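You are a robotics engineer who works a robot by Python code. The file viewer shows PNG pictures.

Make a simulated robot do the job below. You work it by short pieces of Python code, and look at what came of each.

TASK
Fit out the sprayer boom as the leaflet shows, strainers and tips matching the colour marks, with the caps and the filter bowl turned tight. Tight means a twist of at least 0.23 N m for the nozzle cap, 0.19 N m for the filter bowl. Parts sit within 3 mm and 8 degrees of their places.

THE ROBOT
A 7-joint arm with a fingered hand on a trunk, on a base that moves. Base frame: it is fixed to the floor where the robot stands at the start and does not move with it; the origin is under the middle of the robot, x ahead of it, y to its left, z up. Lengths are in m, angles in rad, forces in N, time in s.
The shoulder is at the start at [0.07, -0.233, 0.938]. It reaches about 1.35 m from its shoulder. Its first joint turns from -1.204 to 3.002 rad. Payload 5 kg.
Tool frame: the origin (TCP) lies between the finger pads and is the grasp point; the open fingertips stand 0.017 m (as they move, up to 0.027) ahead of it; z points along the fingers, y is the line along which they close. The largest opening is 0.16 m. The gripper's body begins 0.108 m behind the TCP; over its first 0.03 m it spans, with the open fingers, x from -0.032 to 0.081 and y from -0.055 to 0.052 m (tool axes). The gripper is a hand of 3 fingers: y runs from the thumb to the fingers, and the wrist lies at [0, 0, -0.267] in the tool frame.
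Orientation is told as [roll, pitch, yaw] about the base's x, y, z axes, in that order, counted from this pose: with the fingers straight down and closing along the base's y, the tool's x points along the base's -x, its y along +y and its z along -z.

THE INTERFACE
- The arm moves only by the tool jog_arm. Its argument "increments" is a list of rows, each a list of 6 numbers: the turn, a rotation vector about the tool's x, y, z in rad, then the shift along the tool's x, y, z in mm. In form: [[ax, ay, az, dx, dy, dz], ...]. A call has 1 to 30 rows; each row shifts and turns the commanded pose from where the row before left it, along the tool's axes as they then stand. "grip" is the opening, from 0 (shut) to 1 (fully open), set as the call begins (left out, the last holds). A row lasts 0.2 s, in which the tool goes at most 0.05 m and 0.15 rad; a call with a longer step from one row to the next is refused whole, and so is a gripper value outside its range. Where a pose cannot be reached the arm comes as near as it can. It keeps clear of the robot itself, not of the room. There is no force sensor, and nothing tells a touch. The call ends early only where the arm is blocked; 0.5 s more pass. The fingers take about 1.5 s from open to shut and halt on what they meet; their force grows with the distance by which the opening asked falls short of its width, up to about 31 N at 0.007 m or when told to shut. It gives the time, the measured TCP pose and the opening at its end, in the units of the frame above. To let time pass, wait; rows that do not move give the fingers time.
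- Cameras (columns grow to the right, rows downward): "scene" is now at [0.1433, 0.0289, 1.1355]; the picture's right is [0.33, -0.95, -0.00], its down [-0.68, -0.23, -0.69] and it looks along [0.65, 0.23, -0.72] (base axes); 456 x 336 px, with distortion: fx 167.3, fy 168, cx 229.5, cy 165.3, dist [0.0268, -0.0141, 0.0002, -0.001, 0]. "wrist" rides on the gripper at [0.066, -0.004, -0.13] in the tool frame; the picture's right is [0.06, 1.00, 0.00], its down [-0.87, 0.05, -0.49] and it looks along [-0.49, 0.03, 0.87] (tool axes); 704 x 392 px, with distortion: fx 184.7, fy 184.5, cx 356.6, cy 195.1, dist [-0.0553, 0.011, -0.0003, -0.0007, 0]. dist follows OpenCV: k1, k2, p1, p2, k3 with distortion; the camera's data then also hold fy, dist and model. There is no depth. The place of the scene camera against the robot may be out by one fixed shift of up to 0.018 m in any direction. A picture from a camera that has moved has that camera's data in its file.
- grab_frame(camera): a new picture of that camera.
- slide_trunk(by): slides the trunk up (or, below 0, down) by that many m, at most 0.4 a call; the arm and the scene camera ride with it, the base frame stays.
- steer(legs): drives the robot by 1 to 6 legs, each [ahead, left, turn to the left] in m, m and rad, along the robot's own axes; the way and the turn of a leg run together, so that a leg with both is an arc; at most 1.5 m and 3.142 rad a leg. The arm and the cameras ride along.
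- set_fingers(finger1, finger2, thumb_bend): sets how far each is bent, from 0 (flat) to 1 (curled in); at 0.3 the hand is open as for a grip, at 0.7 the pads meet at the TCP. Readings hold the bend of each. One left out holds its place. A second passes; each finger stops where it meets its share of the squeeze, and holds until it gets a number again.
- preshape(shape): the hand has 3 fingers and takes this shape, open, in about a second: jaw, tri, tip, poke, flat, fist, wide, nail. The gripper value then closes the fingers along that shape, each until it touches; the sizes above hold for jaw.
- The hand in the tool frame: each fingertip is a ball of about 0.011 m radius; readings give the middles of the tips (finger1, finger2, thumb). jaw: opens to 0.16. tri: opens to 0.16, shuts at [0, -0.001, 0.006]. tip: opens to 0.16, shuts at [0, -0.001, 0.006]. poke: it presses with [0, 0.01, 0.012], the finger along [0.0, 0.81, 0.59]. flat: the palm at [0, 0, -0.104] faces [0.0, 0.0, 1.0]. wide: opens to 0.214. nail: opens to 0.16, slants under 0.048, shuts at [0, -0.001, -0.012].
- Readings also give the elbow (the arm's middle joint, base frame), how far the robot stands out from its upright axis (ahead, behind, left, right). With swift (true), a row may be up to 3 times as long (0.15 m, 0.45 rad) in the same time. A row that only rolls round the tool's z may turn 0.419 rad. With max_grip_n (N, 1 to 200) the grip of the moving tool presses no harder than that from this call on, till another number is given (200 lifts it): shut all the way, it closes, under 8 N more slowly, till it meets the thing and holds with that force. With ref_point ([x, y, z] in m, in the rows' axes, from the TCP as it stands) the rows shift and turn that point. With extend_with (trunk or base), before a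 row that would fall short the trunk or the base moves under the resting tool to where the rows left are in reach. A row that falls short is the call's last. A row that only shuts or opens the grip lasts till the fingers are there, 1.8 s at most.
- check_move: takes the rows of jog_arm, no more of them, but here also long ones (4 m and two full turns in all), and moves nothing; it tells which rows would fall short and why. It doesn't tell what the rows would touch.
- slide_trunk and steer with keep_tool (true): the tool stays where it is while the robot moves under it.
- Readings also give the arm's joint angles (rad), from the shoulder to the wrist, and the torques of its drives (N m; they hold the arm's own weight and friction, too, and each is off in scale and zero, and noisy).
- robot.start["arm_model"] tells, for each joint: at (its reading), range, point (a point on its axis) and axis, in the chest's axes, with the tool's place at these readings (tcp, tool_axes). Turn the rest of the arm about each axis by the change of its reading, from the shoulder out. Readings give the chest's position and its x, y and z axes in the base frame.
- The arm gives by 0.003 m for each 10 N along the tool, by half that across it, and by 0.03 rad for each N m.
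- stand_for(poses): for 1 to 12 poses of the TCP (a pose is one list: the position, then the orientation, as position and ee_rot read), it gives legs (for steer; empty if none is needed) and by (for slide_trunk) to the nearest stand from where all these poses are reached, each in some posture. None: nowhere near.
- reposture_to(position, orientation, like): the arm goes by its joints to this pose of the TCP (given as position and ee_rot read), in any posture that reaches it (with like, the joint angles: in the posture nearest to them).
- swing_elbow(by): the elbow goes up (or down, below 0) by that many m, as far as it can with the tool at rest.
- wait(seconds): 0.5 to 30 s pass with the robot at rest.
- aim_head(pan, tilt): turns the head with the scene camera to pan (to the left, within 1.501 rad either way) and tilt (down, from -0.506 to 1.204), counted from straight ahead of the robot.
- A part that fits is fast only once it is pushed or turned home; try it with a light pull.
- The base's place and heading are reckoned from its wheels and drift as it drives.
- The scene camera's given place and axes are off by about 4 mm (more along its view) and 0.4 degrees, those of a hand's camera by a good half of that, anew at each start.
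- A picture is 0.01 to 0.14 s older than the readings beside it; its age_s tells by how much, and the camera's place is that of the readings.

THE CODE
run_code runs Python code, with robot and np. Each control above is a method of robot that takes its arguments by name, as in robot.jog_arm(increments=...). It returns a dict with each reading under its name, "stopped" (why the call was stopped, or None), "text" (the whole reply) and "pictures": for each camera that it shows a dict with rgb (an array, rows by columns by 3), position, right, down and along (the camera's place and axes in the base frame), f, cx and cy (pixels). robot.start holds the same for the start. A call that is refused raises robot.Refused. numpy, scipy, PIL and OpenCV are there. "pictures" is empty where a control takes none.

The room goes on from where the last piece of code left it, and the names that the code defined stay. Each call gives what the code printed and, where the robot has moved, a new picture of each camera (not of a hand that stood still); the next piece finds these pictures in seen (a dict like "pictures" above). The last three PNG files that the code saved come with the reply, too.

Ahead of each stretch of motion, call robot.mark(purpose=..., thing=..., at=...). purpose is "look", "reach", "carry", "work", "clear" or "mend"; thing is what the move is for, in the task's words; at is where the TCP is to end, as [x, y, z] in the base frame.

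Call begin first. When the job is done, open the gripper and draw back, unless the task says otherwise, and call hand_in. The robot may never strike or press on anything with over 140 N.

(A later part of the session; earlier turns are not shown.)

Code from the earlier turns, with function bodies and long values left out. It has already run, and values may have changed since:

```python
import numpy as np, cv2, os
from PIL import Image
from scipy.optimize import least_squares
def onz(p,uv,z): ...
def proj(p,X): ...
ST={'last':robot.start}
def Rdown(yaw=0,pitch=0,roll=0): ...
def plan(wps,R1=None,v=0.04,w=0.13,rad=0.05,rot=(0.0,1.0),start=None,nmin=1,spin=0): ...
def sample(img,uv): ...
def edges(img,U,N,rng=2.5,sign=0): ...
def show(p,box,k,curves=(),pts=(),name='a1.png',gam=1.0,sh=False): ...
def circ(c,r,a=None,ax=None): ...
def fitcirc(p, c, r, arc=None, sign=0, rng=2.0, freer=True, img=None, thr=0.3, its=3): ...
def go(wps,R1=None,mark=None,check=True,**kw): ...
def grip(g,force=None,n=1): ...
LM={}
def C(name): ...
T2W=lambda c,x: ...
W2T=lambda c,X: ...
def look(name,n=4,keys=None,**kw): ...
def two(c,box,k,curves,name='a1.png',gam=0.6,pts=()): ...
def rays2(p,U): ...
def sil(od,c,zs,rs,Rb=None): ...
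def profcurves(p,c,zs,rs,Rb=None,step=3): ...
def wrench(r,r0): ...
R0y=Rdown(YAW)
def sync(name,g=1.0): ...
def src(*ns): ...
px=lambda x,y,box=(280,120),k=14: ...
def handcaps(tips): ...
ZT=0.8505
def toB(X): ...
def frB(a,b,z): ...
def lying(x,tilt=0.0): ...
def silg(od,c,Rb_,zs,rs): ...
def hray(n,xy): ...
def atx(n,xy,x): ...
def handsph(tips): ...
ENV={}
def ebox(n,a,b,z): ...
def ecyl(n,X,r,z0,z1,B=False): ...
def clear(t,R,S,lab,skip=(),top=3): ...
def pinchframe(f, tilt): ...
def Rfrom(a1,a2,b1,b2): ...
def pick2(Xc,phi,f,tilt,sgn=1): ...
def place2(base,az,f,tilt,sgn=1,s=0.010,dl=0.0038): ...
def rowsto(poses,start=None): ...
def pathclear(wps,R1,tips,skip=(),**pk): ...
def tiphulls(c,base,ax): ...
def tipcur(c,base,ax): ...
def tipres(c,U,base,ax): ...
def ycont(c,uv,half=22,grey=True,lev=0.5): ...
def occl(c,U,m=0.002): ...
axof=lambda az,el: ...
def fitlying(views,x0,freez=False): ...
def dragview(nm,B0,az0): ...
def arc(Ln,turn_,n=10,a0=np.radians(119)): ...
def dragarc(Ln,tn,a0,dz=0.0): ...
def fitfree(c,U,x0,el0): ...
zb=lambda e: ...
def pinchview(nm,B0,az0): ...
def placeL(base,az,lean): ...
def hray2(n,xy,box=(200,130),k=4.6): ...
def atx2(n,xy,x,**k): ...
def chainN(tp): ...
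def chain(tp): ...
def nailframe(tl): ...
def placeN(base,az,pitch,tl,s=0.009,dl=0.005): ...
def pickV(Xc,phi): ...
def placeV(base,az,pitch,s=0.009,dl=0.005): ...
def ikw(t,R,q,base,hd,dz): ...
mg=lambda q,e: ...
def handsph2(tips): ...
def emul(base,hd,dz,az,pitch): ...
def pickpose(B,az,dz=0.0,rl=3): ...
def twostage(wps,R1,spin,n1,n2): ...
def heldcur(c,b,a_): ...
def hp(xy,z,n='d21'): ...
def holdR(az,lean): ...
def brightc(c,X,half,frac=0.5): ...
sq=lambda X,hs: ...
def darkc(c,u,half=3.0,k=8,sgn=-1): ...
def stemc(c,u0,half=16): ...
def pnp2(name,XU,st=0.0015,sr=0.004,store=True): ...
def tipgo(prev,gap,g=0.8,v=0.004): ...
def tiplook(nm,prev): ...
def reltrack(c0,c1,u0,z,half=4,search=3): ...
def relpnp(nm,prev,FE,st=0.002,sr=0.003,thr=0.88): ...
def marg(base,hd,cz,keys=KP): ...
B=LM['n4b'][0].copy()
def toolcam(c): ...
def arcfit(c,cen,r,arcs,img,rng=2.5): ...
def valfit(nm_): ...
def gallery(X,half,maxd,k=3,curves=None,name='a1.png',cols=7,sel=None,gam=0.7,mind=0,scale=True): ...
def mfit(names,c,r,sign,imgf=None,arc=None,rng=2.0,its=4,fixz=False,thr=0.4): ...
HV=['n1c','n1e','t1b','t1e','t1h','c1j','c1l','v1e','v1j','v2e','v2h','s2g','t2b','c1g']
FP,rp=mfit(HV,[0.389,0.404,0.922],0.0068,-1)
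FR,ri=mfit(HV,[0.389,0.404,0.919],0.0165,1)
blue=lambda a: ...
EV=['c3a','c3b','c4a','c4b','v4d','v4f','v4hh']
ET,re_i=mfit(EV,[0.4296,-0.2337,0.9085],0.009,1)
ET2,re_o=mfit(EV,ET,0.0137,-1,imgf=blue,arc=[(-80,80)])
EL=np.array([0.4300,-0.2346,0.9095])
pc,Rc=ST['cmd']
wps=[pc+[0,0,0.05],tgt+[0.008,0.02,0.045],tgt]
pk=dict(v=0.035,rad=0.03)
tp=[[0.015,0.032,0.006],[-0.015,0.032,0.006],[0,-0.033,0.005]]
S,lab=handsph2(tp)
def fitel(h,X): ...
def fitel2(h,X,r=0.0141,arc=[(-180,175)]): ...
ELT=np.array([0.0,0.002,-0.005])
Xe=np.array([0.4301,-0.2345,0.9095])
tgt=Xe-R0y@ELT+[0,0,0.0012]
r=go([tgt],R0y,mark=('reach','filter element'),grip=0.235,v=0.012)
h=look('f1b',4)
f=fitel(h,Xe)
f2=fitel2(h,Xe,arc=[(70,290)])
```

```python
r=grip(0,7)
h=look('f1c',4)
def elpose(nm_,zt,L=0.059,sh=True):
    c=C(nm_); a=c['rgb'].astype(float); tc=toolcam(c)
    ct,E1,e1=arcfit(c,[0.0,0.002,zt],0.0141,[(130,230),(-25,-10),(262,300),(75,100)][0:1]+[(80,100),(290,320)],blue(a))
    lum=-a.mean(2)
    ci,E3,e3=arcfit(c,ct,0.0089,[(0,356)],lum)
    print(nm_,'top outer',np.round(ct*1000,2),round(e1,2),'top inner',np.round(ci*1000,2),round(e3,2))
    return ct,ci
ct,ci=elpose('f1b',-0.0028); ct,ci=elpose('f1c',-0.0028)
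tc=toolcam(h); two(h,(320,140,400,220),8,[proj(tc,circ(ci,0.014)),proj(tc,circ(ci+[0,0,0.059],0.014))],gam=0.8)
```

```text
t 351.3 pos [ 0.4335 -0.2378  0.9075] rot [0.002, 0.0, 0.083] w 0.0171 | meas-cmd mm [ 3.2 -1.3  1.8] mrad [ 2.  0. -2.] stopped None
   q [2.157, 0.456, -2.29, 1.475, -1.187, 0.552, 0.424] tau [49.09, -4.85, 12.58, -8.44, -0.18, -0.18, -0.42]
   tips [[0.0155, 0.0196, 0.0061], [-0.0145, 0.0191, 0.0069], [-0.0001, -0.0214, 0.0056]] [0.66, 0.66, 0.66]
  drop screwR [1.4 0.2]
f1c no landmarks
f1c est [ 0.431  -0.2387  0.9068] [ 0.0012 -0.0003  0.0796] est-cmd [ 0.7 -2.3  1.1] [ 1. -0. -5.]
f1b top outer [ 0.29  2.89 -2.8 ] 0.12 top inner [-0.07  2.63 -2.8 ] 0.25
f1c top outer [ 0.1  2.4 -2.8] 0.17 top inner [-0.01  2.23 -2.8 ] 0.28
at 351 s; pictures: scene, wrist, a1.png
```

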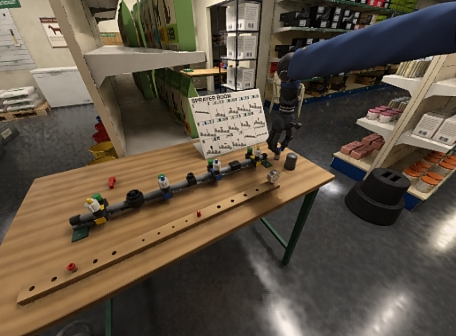

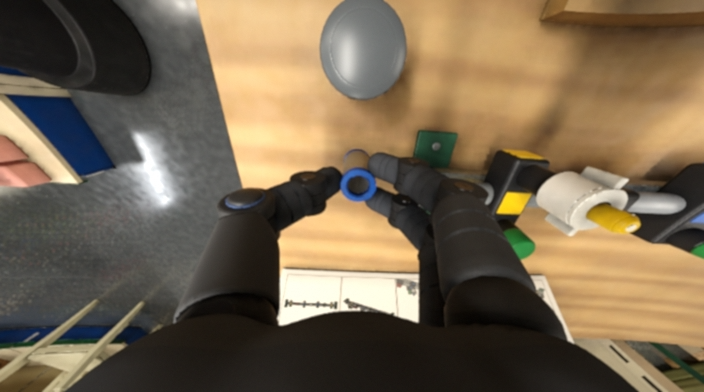

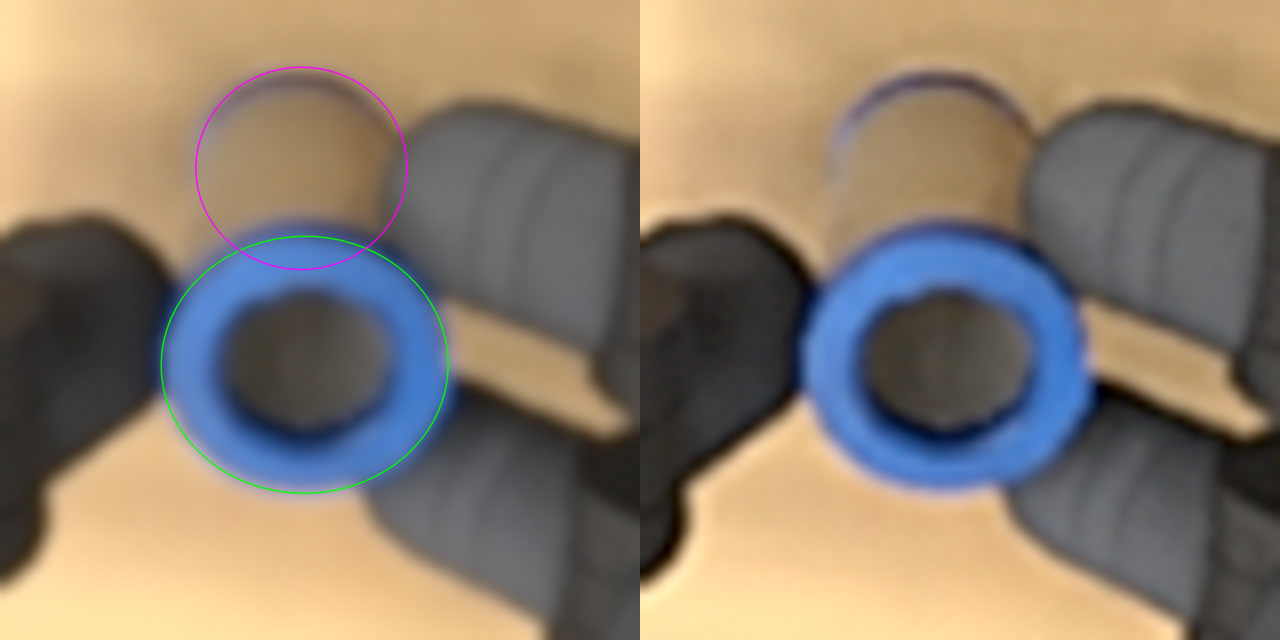

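```python
ET_=np.array([0.0,0.0023,-0.0028]); EB_=ET_+[0,0,0.059]; ENV.pop('element',None)
FPc=np.array([0.3894,0.4048,0.9228])
h=sync('f1c',0.5); tgt=FPc+[0,0,0.008]-R0y@EB_; pc=ST['cmd'][0]
wps=[pc+[0,0,0.07],np.array([0.432,-0.17,1.055]),np.array([0.397,0.33,1.055]),tgt+[0,0,0.055],tgt]; pk=dict(v=0.04,rad=0.04)
rows,P,Rs=plan(wps,R0y,**pk); print(len(rows))
S,lab=handsph(ST['last']['fingertips']); S=np.vstack([S]+[np.r_[ET_+[0,0,s],0.014] for s in (0.015,0.03,0.045,0.052)]); lab=lab+['el']*4
print(sorted((float(clear(P[i],Rs[i],S,lab,skip=[('el','table'),('el','fil')],top=1)[0][0]),i,clear(P[i],Rs[i],S,lab,skip=[('el','table'),('el','fil')],top=1)[0][1:]) for i in range(len(P)))[:6])
r=go(wps,R0y,mark=('carry','filter element'),grip=0,max_grip_n=12,**pk); print(r['fingertips'],r['chest position'])
FREE=r
h=look('f1d',4); ct,ci=elpose('f1d',-0.0028); tc=toolcam(h); print('bottom - post',(T2W(h,EB_)-FPc)*1000)
two(h,(315,125,405,215),7,[proj(tc,circ(ci,0.014)),proj(tc,circ(ci+[0,0,0.059],0.014)),proj(h,circ(np.r_[FPc[:2],0.9167],0.0168)),proj(h,circ(np.r_[FPc[:2],0.9167],0.02))],gam=0.6)
```

```text
22
[(15.3, 0, ('pipe', 'f2dist')), (24.3, 1, ('pipe', 'f2dist')), (24.8, 22, ('pipe', 'el')), (25.7, 7, ('tip4', 'el')), (27.6, 12, ('tip3', 'el')), (30.9, 17, ('tip2', 'el'))]
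t 356.8 pos [0.3882 0.4015 0.9886] rot [0.001, -0.005, 0.09] w 0.0171 | meas-cmd mm [-1.4 -1.   1.6] mrad [ 1. -5.  5.] stopped None
   q [2.243, -0.166, -1.796, 1.625, -1.175, 0.634, 1.326] tau [37.93, 18.6, 11.91, -9.42, -0.08, -0.23, -0.39]
[[0.0146, 0.0175, 0.0062], [-0.0145, 0.0191, 0.0069], [0.0001, -0.0204, 0.0042]] [-0.2697, 0.3491, 1.1065]
  pnp [ 0.8  0.3  0.2 -0.4 -0.2  0.5] gp(0.2,0.0) lab3(-0.1,0.1)
f1d est [0.3886 0.4017 0.9882] [ 0.0018 -0.0051  0.0874] est-cmd [-1.  -0.9  1.2] [ 2. -5.  2.]
f1d top outer [-0.4   3.08 -2.8 ] 0.19 top inner [-0.62  2.97 -2.8 ] 0.47
bottom - post [-0.6907 -0.7308  9.2527]
at 357 s; pictures: scene, wrist, a1.png
```

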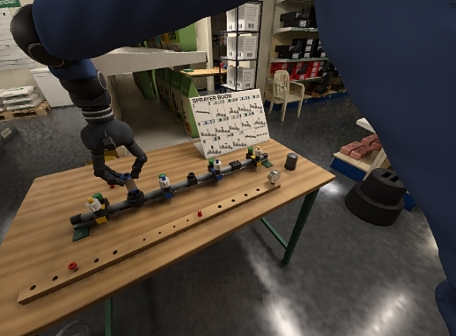

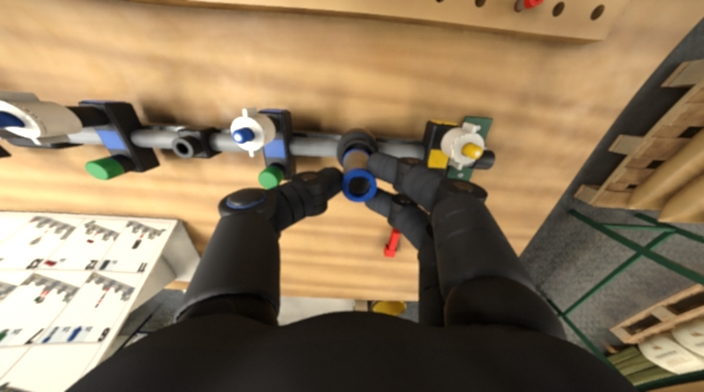

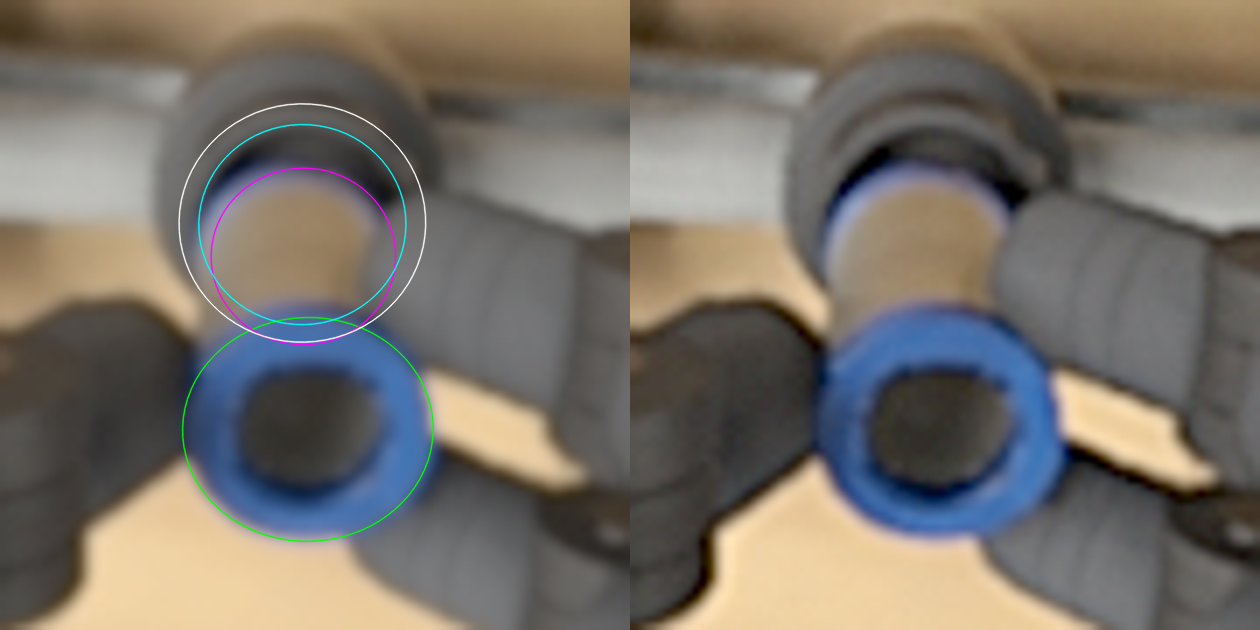

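```python
def elbot(nm_,zb=0.0562):
    c=C(nm_); a=c['rgb'].astype(float); tc=toolcam(c)
    # centre line of the thin blue ring at the bottom
    ang=np.radians(np.arange(-75,56,5)); cen=np.array([0,0.002,zb-0.001]); r=0.0133
    for it in range(3):
        U=proj(tc,circ(cen,r,ang)); N=U-proj(tc,cen); N/=np.linalg.norm(N,axis=1)[:,None]; s=np.arange(-2.5,2.51,0.1)
        pr=np.array([sample(blue(a),U+N*x) for x in s]).T; E=U+N*s[pr.argmax(1)][:,None]
        X=np.array([onz(tc,u,cen[2]) for u in E])[:,:2]
        so=least_squares(lambda x:(np.linalg.norm(X-x,axis=1)-r)*1000,cen[:2],x_scale=0.001,loss='soft_l1',f_scale=0.2); cen[:2]=so.x
    print(nm_,'bottom',np.round(cen*1000,2),np.round(np.std(so.fun),2)); return cen,E
for n_ in ['f1b','f1c','f1d']: cb,E=elbot(n_)
f=fitcirc(h,np.r_[FPc[:2],0.9167],0.0168,arc=[(125,235)],sign=1,freer=False); print('neck',(f['c']-FPc)*1000,f['rms'])
f2=fitcirc(h,np.r_[FPc[:2],0.903],0.025,arc=[(90,270)],sign=0,freer=True); print('body',(f2['c']-FPc)*1000,f2['r'],f2['rms'])
two(h,(325,125,395,195),9,[proj(tc,circ(cb,0.014))],pts=[E,f['E'],f2['E']],gam=0.6)
```

```text
f1b bottom [-0.52  2.89 55.2 ] 0.12
f1c bottom [-0.95  1.62 55.2 ] 0.12
f1d bottom [ 0.24  1.37 55.2 ] 0.39
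neck [ 0.3284  0.1722 -6.1   ] 0.23615836303752843
body [ -1.2611  -0.7193 -19.8   ] 0.025183439718630005 0.6230486142557682
at 357 s; pictures: a1.png
```

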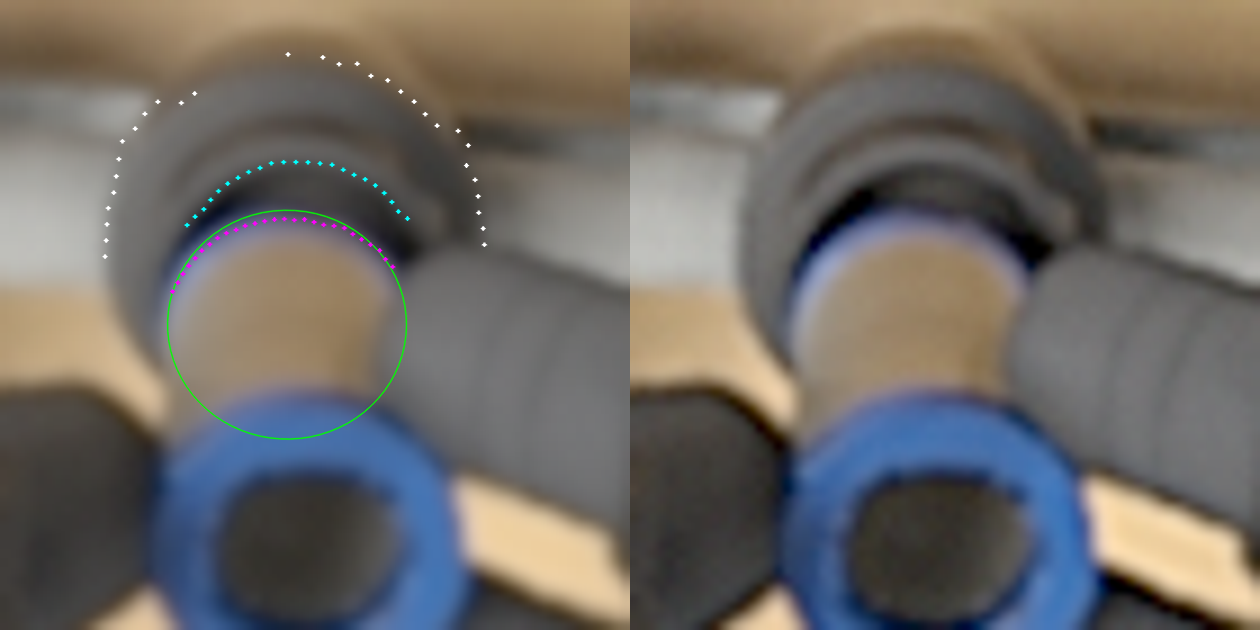

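```python
EB_=np.array([0.0002,0.0018,0.056])
def el_lower(nm_,prev,z,g=0.7,v=0.005,lead=0.016):
    h=sync(prev,g); tgt=np.r_[FPc[:2]+[0.0002,0.0001],z]-R0y@EB_
    r=go([tgt+[0,0,lead],tgt],R0y,mark=('work','filter element'),v=v,rad=0.002,rot=(0,0.3)); wrench(r,FREE); print(r['fingertips'])
    h=look(nm_,4); ct,ci=elpose(nm_,-0.0028); tc=toolcam(h); print('bottom',np.round((T2W(h,EB_)-np.r_[FPc[:2],0])*1000,1),'top',np.round((T2W(h,ct)-np.r_[FPc[:2],0])*1000,1))
    two(h,(315,125,405,215),7,[proj(tc,circ(ci,0.014)),proj(tc,circ(EB_,0.014)),proj(h,circ(np.r_[FPc[:2],0.9167],0.0168)),proj(h,circ(np.r_[FPc[:2],0.9167],0.02))],gam=0.6); return h
h=el_lower('f1e','f1d',0.909)
```

```text
t 358.5 pos [0.3908 0.4046 0.966 ] rot [0.001, -0.003, 0.09] w 0.0171 | meas-cmd mm [0.8 1.5 1. ] mrad [ 1. -3.  5.] stopped None
   q [2.222, -0.175, -1.813, 1.632, -1.155, 0.609, 1.339] tau [38.42, 17.67, 12.1, -9.66, -0.18, -0.19, -0.41]
   push N [-0.1  0.   0.7] twist(cw) -0.02
[[0.0146, 0.0175, 0.0062], [-0.0145, 0.0191, 0.0069], [0.0001, -0.0204, 0.0042]]
  pnp [-0.1 -0.4  0.5 -0.5 -0.   0.1] gp(-0.0,-0.0) lab3(-0.0,0.1)
f1e est [0.3905 0.4035 0.9668] [ 0.0009 -0.0028  0.0877] est-cmd [0.6 0.4 1.8] [ 1. -3.  3.]
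f1e top outer [-0.42  3.06 -2.8 ] 0.18 top inner [-0.76  2.92 -2.8 ] 0.47
bottom [  0.9   0.6 910.8] top [  1.3   1.8 969.6]
at 359 s; pictures: scene, wrist, a1.png
```

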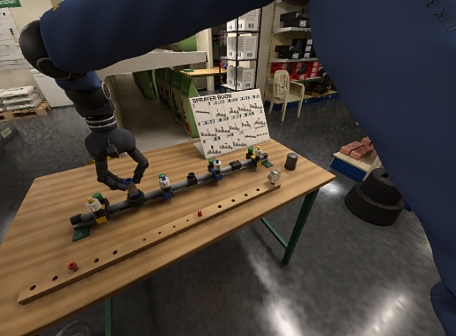

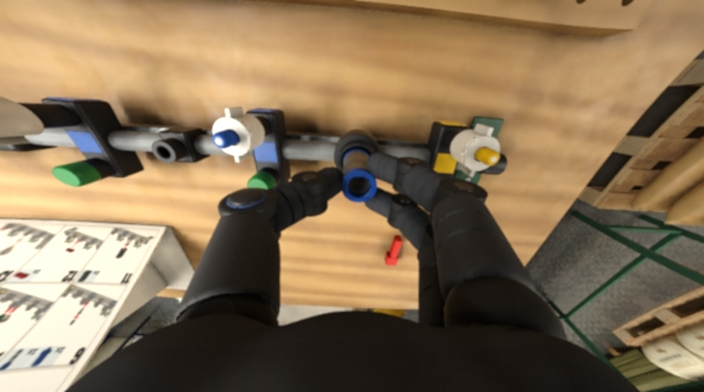

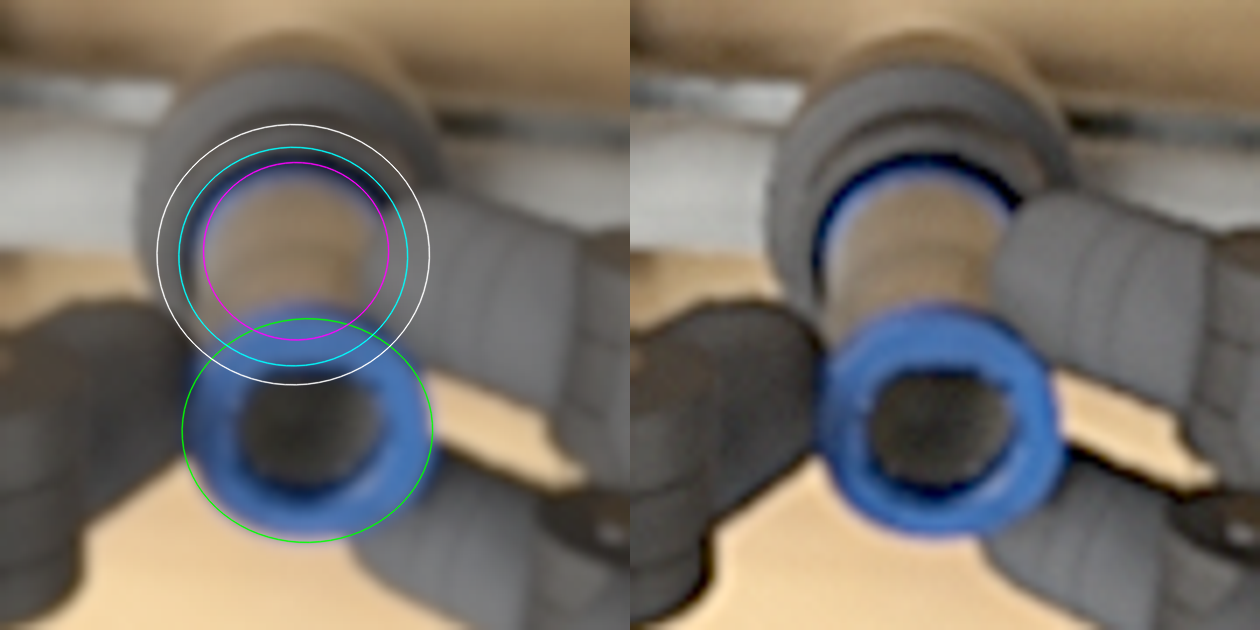

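```python
EB_=np.array([0.0001,0.0021,0.056])
h=el_lower('f1f','f1e',0.9005,g=0.7,v=0.003,lead=0.007)
```

```text
t 359.7 pos [0.3915 0.4047 0.9568] rot [0.001, 0.004, 0.085] w 0.0172 | meas-cmd mm [1.6 1.9 0.3] mrad [ 1.  4. -0.] stopped None
   q [2.21, -0.18, -1.819, 1.628, -1.155, 0.604, 1.344] tau [37.23, 17.45, 11.2, -8.67, 0.0, -0.17, -0.42]
   push N [-0.3  0.1 -2.2] twist(cw) -0.03
[[0.0146, 0.0175, 0.0062], [-0.0148, 0.0175, 0.0062], [0.0001, -0.0204, 0.0042]]
  pnp [-0.6 -0.5  0.5 -0.7  0.  -0.3] gp(0.0,-0.1) lab3(-0.1,0.1)
f1f est [0.3908 0.4035 0.9579] [0.0007 0.0042 0.0814] est-cmd [0.9 0.7 1.4] [ 0.  4. -4.]
f1f top outer [-0.55  3.   -2.8 ] 0.18 top inner [-0.89  2.76 -2.8 ] 0.43
bottom [  0.9   0.8 901.9] top [  1.7   1.7 960.7]
at 360 s; pictures: scene, wrist, a1.png
```

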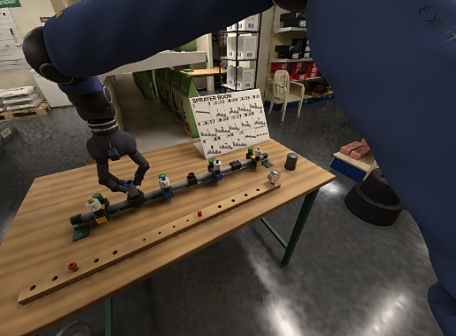

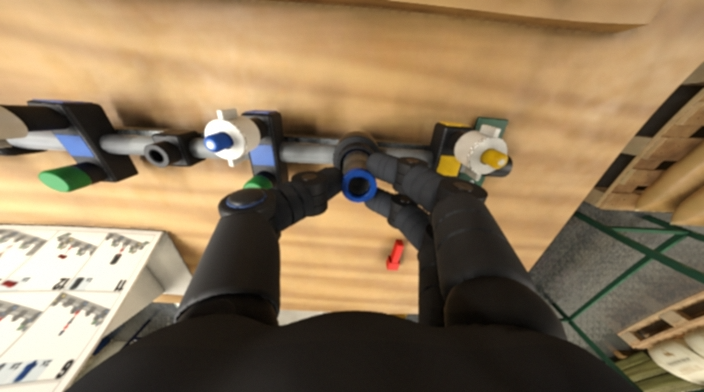

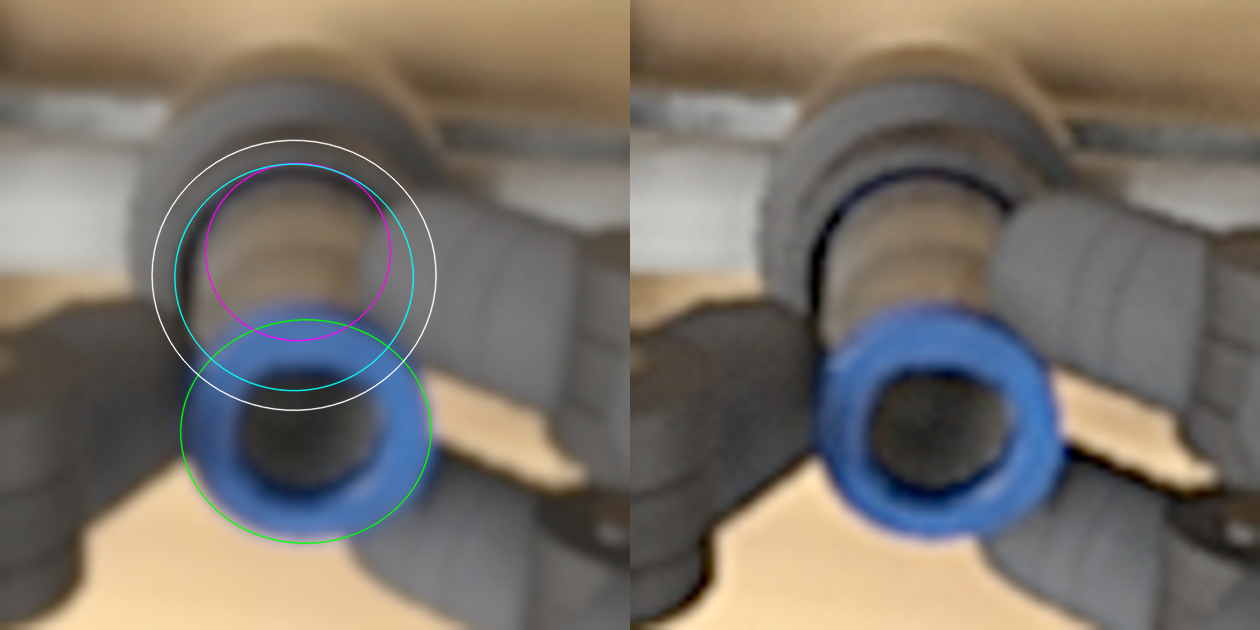

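```python
pc,_=ST['cmd']
r=go([pc+[-0.0009,-0.001,-0.003]],mark=('work','filter element'),v=0.002); wrench(r,FREE); print(r['fingertips'])
h=look('f1g',4); ct,ci=elpose('f1g',-0.0028); print('bottom',np.round((T2W(h,EB_)-np.r_[FPc[:2],0])*1000,1),'top',np.round((T2W(h,ct)-np.r_[FPc[:2],0])*1000,1))
```

```text
t 360.4 pos [0.3893 0.4033 0.9569] rot [0.003, 0.002, 0.083] w 0.0178 | meas-cmd mm [0.3 1.5 3.4] mrad [ 3.  2. -2.] stopped None
   q [2.206, -0.176, -1.817, 1.634, -1.154, 0.599, 1.347] tau [34.23, 14.58, 9.69, -5.5, -0.23, 0.33, -0.4]
   push N [-2.9 -1.1 -8.1] twist(cw) -0.01
[[0.0146, 0.0175, 0.0062], [-0.0148, 0.0175, 0.0062], [0.0001, -0.0204, 0.0042]]
  pnp [ 0.2  0.   0.2 -0.4 -0.1  0.2] gp(0.1,-0.0) lab3(-0.1,0.1)
f1g est [0.39   0.4029 0.957 ] [0.0028 0.0019 0.0806] est-cmd [1.  1.1 3.5] [ 3.  2. -4.]
f1g top outer [-1.36  2.89 -2.8 ] 0.23 top inner [-1.38  2.54 -2.8 ] 0.3
bottom [  0.2   0.4 901. ] top [  1.7   1.1 959.8]
at 360 s; pictures: scene, wrist
```

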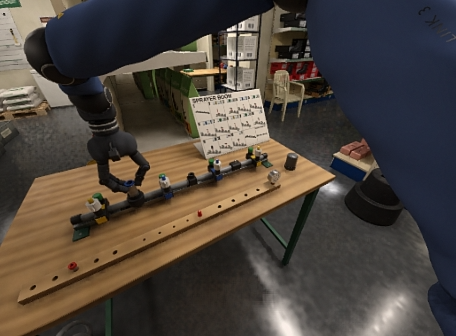

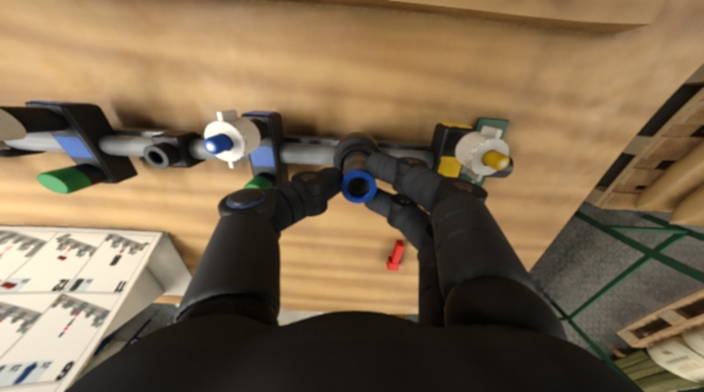

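```python
fx=FPc[:2]
gallery(np.array([0.389,0.404,0.912]),0.028,0.27,k=460,cols=3,sel=['v1j','c1j','c1l','n1e','v1e','t1h'],curves=[circ(np.r_[fx,0.903],0.0168),circ(np.r_[fx,0.903],0.008)],gam=0.45)
```

```text
at 360 s; pictures: a1.png
```

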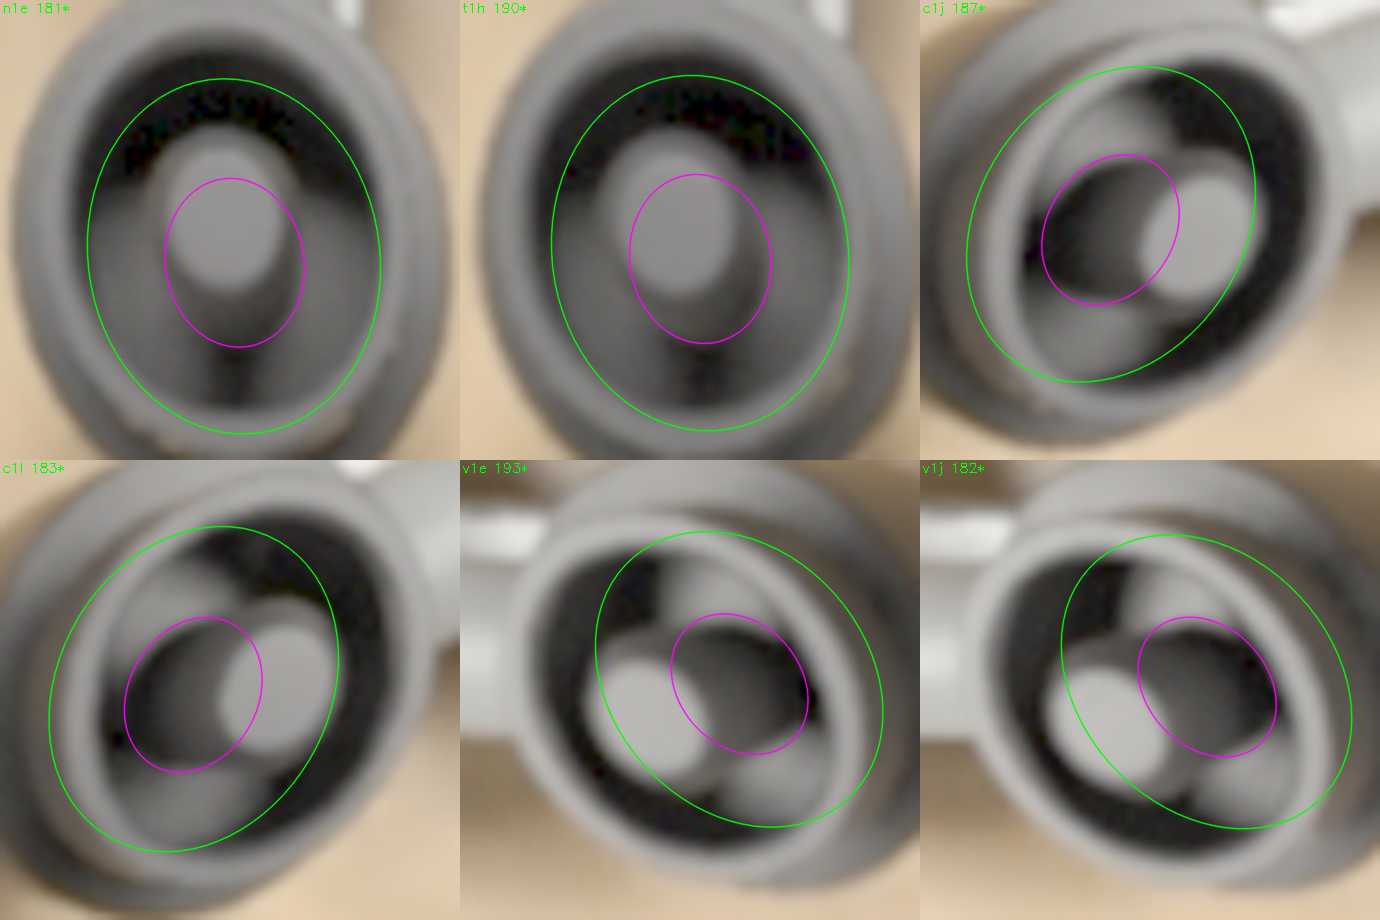

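```python
pc,Rc=ST['cmd']
robot.mark(purpose='clear',thing='filter element',at=[float(x) for x in pc+[0,0,0.06]])
r=grip(0.3)
h=look('f1h',4); f=fitel(h,np.r_[FPc[:2],0.962]); f2=fitel2(h,np.r_[FPc[:2],0.962],arc=[(-110,110)]); print((f2['c']-FPc)*1000)
two(h,(315,125,405,215),7,[proj(h,circ(np.r_[FPc[:2],0.962],0.0141)),proj(h,circ(np.r_[FPc[:2],0.9167],0.0168))],gam=0.6,name='a2.png')
print(gallery(np.array([0.35,-0.25,0.885]),0.06,0.33,k=230,cols=6))
```

```text
t 361.6 pos [0.3883 0.403  0.9537] rot [0.002, 0.004, 0.086] w 0.0484 | meas-cmd mm [-0.7  1.2  0.2] mrad [2. 4. 1.] stopped None
   q [2.203, -0.178, -1.819, 1.637, -1.154, 0.597, 1.349] tau [38.65, 17.54, 12.16, -9.34, -0.16, -0.1, -0.49]
   tips [[0.0154, 0.0335, 0.0055], [-0.0146, 0.0344, 0.0061], [-0.0003, -0.0354, 0.0046]] [0.58, 0.58, 0.58]
  pnp [ 0.1  0.4 -0.  -0.3 -0.  -0. ] gp(0.2,-0.0) lab3(-0.1,0.0)
f1h est [0.3885 0.4028 0.9534] [0.0009 0.0039 0.0827] est-cmd [-0.5  1.  -0.1] [ 1.  4. -2.]
el [0.3891 0.4045 0.962 ] r 8.73 rms 0.46 in hand [-0.7  1.6 -8.6]
el [0.3888 0.4047 0.962 ] rms 0.31 in hand [-0.4  1.9 -8.6]
[-0.6343 -0.125  39.2   ]
['c3a', 'c3b', 'c3c', 'e1', 'e2', 'e3', 'e4', 'e5', 'c4a', 'c4b', 'c4c', 'c4h', 'c4i0', 'c4i1', 'f1a', 'f1b', 'f1c']
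at 362 s; pictures: scene, wrist, a2.png, a1.png
```

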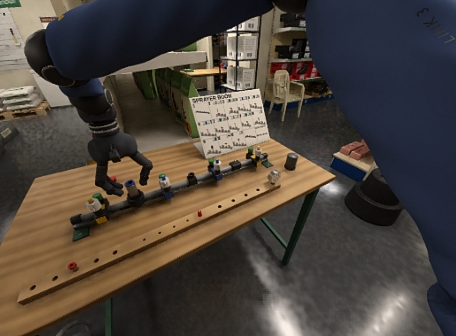

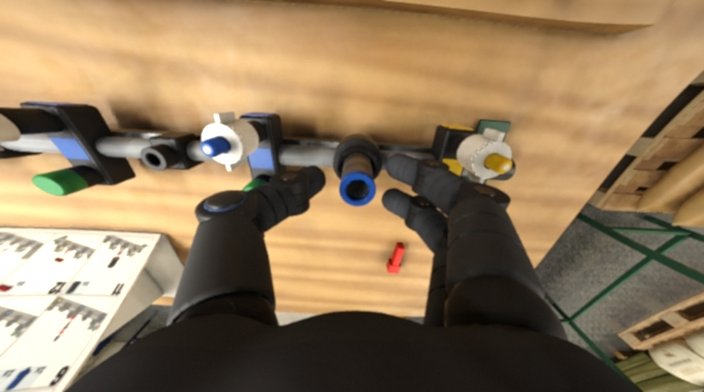

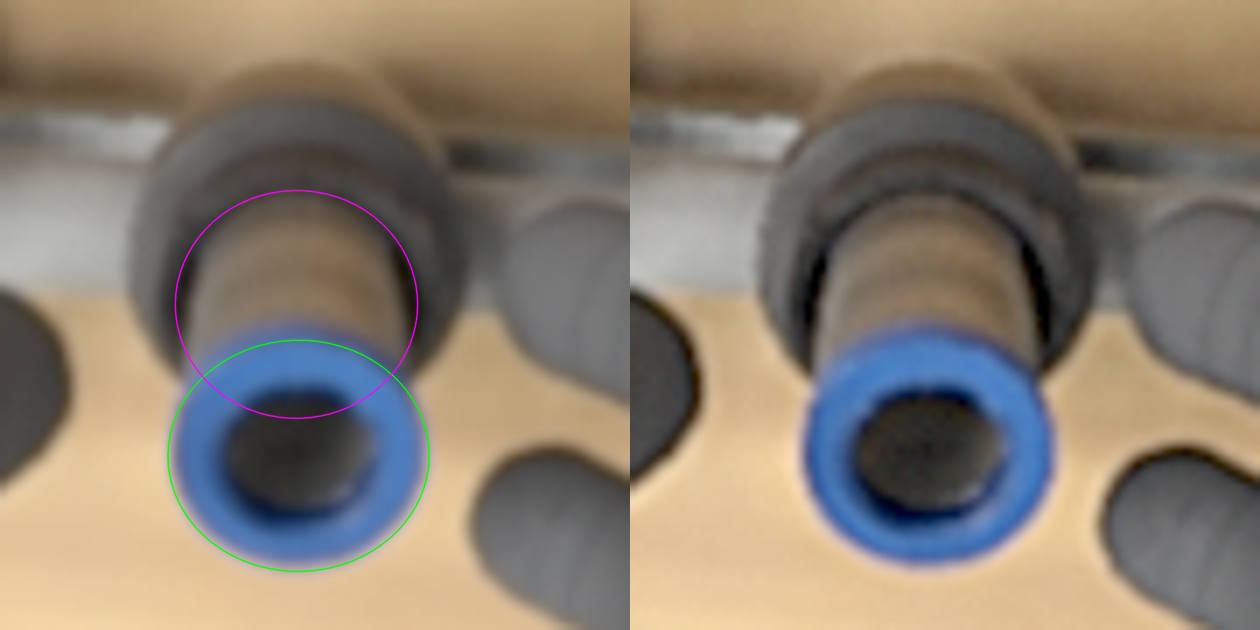

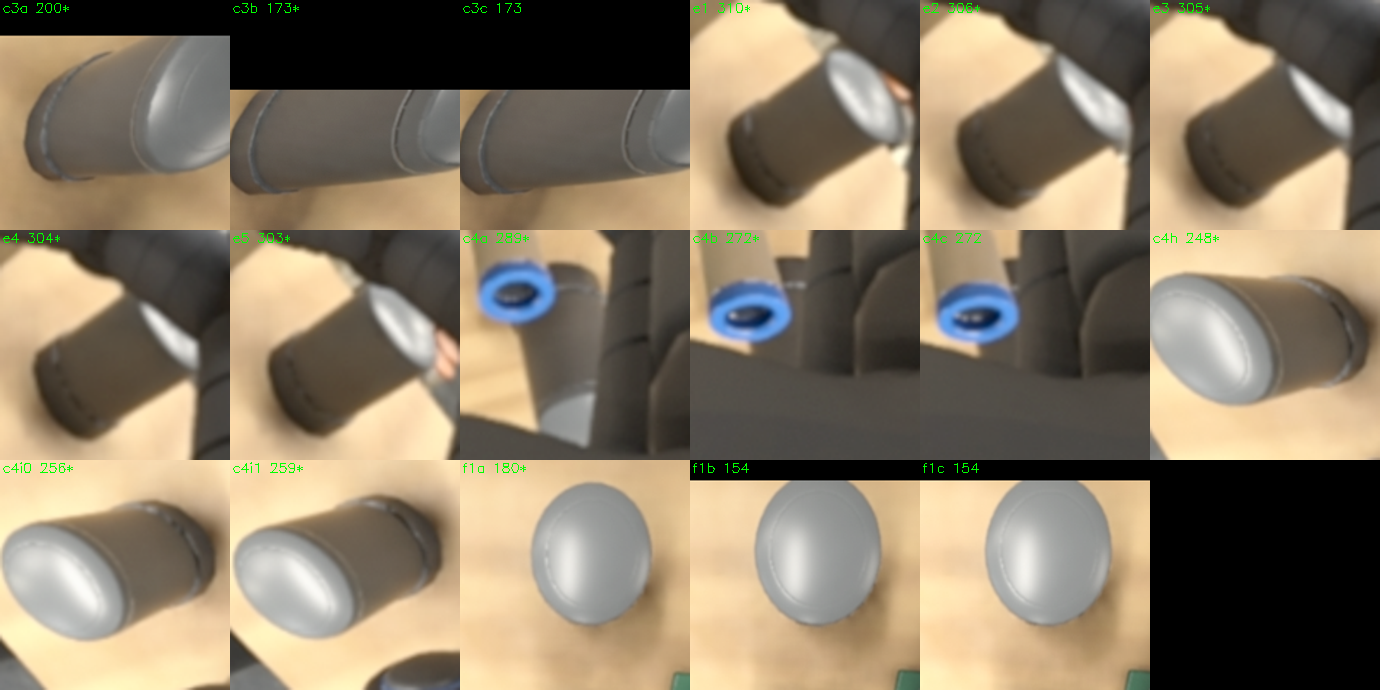

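```python
BV=['f1a','f1b','c4h','c4i0','c4i1','e1','c3a']
def bowlprof(x):
    rb,rr,H,hr=x   # body radius, ring radius, shoulder height, ring height
    zs=np.r_[np.linspace(0,hr,4),np.linspace(hr+1e-4,H,25),H+0.002,H+0.004,H+0.006,H+0.008]; rs=np.r_[[rr]*4,[rb]*25,rb-0.001,rb-0.003,rb-0.008,rb-0.018]
    return zs,rs
def siledges(c,base,prof,rng=3.0,img=None):
    U=profcurves(c,base,*prof,step=12)[0][:-1]; T=np.roll(U,-2,0)-np.roll(U,2,0); N=np.stack([T[:,1],-T[:,0]],1); N/=np.linalg.norm(N,axis=1)[:,None]; N*=np.sign(((U-U.mean(0))*N).sum(1))[:,None]
    a=c['rgb'].astype(float); img=a[...,0] if img is None else img
    E,w=edges(img,U,N,rng,1); out=sample(a,E+N*3); ok=(w>0.3*np.percentile(w,80))&(out[:,0]-out[:,2]>35)&(E[:,1]>4)&(E[:,1]<385)
    return E[ok]
x=np.array([0.35,-0.25,0.024,0.026,0.065,0.012])
for it in range(5):
    EE={n:siledges(C(n),np.r_[x[:2],ZT],bowlprof(x[2:]),rng=[6,4,3,2,2][it]) for n in BV}; OD=[rays2(C(n),EE[n]) for n in BV if len(EE[n])]
    so=least_squares(lambda y:np.concatenate([sil(od,np.r_[y[:2],ZT],*bowlprof(y[2:])) for od in OD])*1000,x,x_scale=0.001,loss='soft_l1',f_scale=0.4); x=so.x
    print(np.round(x,4),np.std(so.fun).round(2),len(so.fun))
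BX=x.copy(); ims=[]
for n in BV:
    c=C(n); u=proj(c,np.r_[x[:2],0.89])[0]; hp=55
    ims.append(show(c,(int(u[0])-hp,int(u[1])-hp,int(u[0])+hp,int(u[1])+hp),3.2,profcurves(c,np.r_[x[:2],ZT],*bowlprof(x[2:]))+[proj(c,circ(np.r_[x[:2],ZT+x[4]],x[2]))],[EE[n]],name=None,gam=0.7)[:350,:350])
ims.append(ims[0]*0); Image.fromarray(np.vstack([np.hstack(ims[:4]),np.hstack(ims[4:])])).save('a1.png')
```

```text
[ 0.3461 -0.2453  0.0235  0.0255  0.0661  0.0155] 1.14 920
[ 0.3462 -0.2455  0.0235  0.0255  0.066   0.0156] 0.95 1187
[ 0.3462 -0.2454  0.0235  0.0255  0.0659  0.0156] 0.7 1184
[ 0.3462 -0.2454  0.0235  0.0255  0.0659  0.0156] 0.53 1173
[ 0.3462 -0.2454  0.0235  0.0255  0.0659  0.0156] 0.53 1170
at 362 s; pictures: a1.png
```

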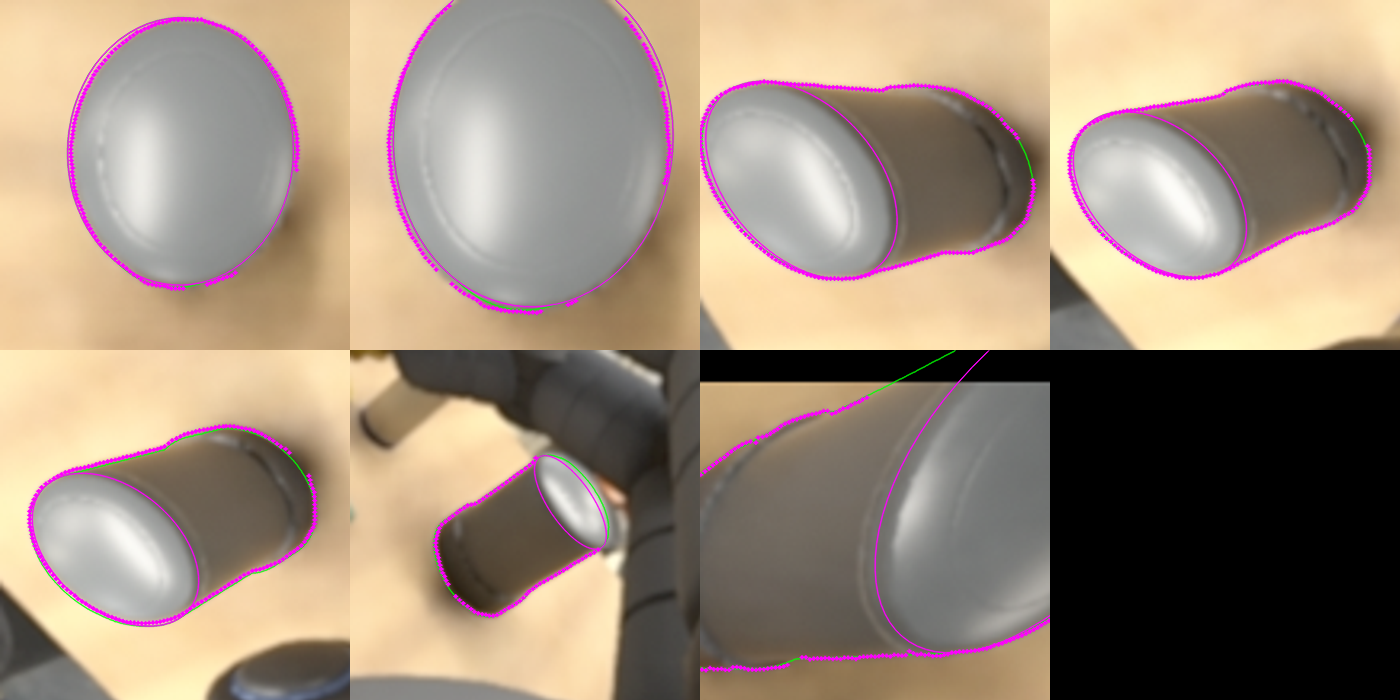

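```python
ecyl('elem',FPc,0.0142,0.9,0.9625); ecyl('bowl',BX,0.0255,0.85,0.923)
BT=np.array([0.0,0.0012,0.053]); RB1=Rdown(np.radians(150)); BP=bowlprof(BX[2:])
sync('f1h',0.5); pc,Rc=ST['cmd']; tgt=np.r_[BX[:2],ZT]-RB1@BT+[0,0,0.035]
wps=[pc+[0,0,0.075],np.array([0.355,-0.16,1.03]),tgt+[0,0,0.06],tgt]; pk=dict(v=0.045,w=0.145,rad=0.04,rot=(0.1,0.88))
tp=[[0.015,0.046,0.006],[-0.015,0.046,0.006],[0,-0.047,0.005]]
pathclear(wps,RB1,tp,**pk)
r=go(wps,RB1,mark=('reach','filter bowl'),grip=0.44,**pk); print(r['fingertips'])
h=look('b1a',4)
def fitbowl(h,X,rngs=(4,2.5,2),prof=None):
    X=np.array(X,float); prof=prof or BP
    for rg in rngs:
        E=siledges(h,X,prof,rng=rg); od=rays2(h,E)
        so=least_squares(lambda y:sil(od,np.r_[y,X[2]],*prof)*1000,X[:2],x_scale=0.001,loss='soft_l1',f_scale=0.3); X[:2]=so.x
    print('bowl',np.round(X,4),'in hand',np.round(W2T(h,X)*1000,1),'rms %.2f mean %.2f'%(np.std(so.fun),np.mean(so.fun)),len(E)); return X,E
Xb,E=fitbowl(h,np.r_[BX[:2],ZT])
two(h,(305,120,415,230),6,profcurves(h,Xb,*BP),pts=[E],gam=0.8)
```

```text
path rows 25 min clearance [(13.2, 24, 'bowl', 'f2ball'), (16.0, 24, 'bowl', 'f2ball')]
t 367.1 pos [ 0.3477 -0.2444  0.9382] rot [0.002, -0.001, 2.621] w 0.0703 | meas-cmd mm [ 0.9 -0.  -0.3] mrad [-1.  2.  3.] stopped None
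   q [2.272, 0.579, -2.307, 1.677, -1.21, 0.531, -2.068] tau [44.08, -8.82, 12.69, -8.18, -0.1, -0.25, -0.44]
[[0.0152, 0.0458, 0.006], [-0.0152, 0.0446, 0.0063], [-0.0001, -0.0464, 0.005]]
  pnp [ 0.8 -0.1 -0.1 -0.  -0.  -0.4] lab4(-0.0,-0.1) screwR(-0.3,0.6)
b1a est [ 0.3459 -0.2445  0.938 ] [ 0.0028 -0.0011  2.6151] est-cmd [-0.9 -0.1 -0.5] [-2.  2. -3.]
bowl [ 0.3468 -0.2448  0.8505] in hand [ 1.1 -0.4 87.5] rms 0.27 mean -0.03 139
at 367 s; pictures: scene, wrist, a1.png
```

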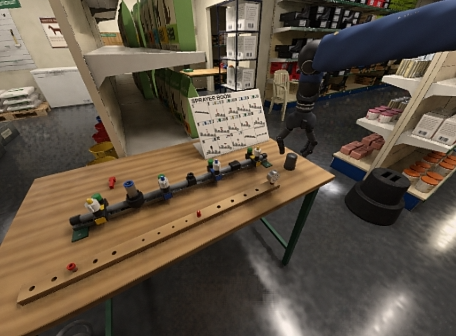

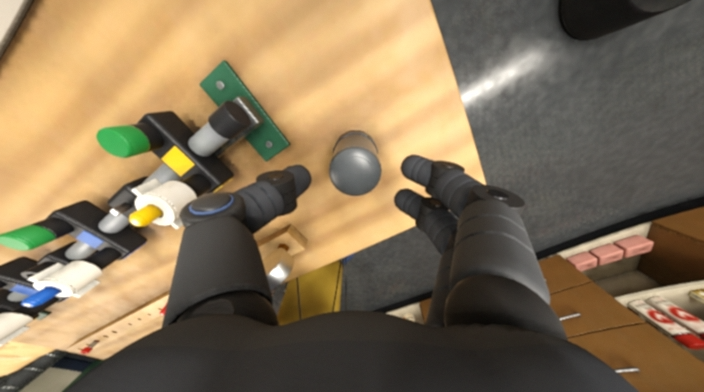

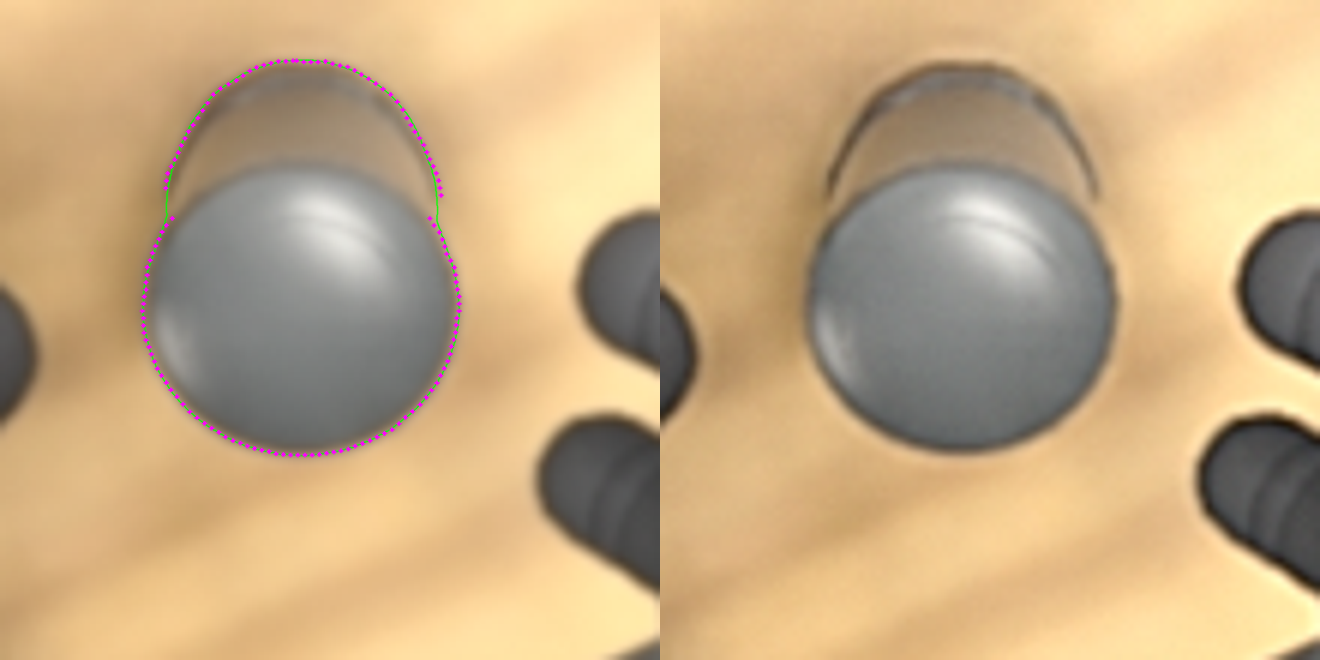

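```python
sync('b1a',0.7); tgt=Xb-RB1@BT
r=go([tgt],RB1,mark=('reach','filter bowl'),grip=0.37,v=0.014); print(r['fingertips'])
h=look('b1b',4); Xb2,E=fitbowl(h,Xb); d=W2T(h,Xb2)
a=show(h,(305,130,415,240),6,profcurves(h,Xb2,*BP),[E],name=None,gam=0.8)
if np.abs(d-BT)[:2].max()<0.0016 and abs(d[2]-BT[2])<0.003:
    r=grip(0,14); h=look('b1c',4); Xb3,E=fitbowl(h,Xb2); BTh=W2T(h,Xb3)
    b=show(h,(305,130,415,240),6,profcurves(h,Xb3,*BP),[E],name=None,gam=0.8); a=np.hstack([a,b])
else: print('NOT CLOSED')
Image.fromarray(a).save('a1.png')
```

```text
t 368.4 pos [ 0.3489 -0.2431  0.903 ] rot [0.002, -0.001, 2.621] w 0.0592 | meas-cmd mm [ 1.5  0.7 -0.5] mrad [-1.  2.  3.] stopped None
   q [2.229, 0.588, -2.306, 1.688, -1.182, 0.489, -2.051] tau [45.05, -8.21, 13.03, -7.21, -0.14, -0.22, -0.44]
[[0.0156, 0.0398, 0.0075], [-0.0143, 0.0392, 0.0061], [-0.0003, -0.0409, 0.0034]]
  pnp [ 0.7 -0.4 -0.7 -0.3  0.2 -0.5] lab4(0.0,-0.1) screwR(-0.5,0.9)
b1b est [ 0.3475 -0.244   0.9022] [ 0.0018 -0.0014  2.6158] est-cmd [ 0.  -0.2 -1.3] [-1.  2. -2.]
bowl [ 0.3472 -0.2443  0.8505] in hand [-0.   0.3 51.7] rms 0.24 mean -0.07 146
t 370.6 pos [ 0.3501 -0.243   0.9034] rot [0.0, -0.004, 2.627] w 0.0399 | meas-cmd mm [ 2.7  0.8 -0.1] mrad [2. 3. 9.] stopped None
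   q [2.229, 0.586, -2.306, 1.688, -1.182, 0.49, -2.058] tau [44.44, -9.35, 13.12, -7.75, -0.23, -0.13, -0.39]
   tips [[0.0151, 0.029, 0.0063], [-0.0151, 0.0289, 0.0066], [-0.0003, -0.0321, 0.0044]] [0.61, 0.61, 0.6]
  pnp [ 0.2 -0.1 -0.3 -0.2  0.1 -0.2] lab4(0.0,-0.1) screwR(-0.7,0.5)
b1c est [ 0.3476 -0.2438  0.9032] [ 0.0005 -0.0042  2.6229] est-cmd [ 0.2 -0.  -0.3] [2. 4. 5.]
bowl [ 0.3467 -0.244   0.8505] in hand [-0.4  0.6 52.7] rms 0.24 mean 0.11 120
at 371 s; pictures: scene, wrist, a1.png
```

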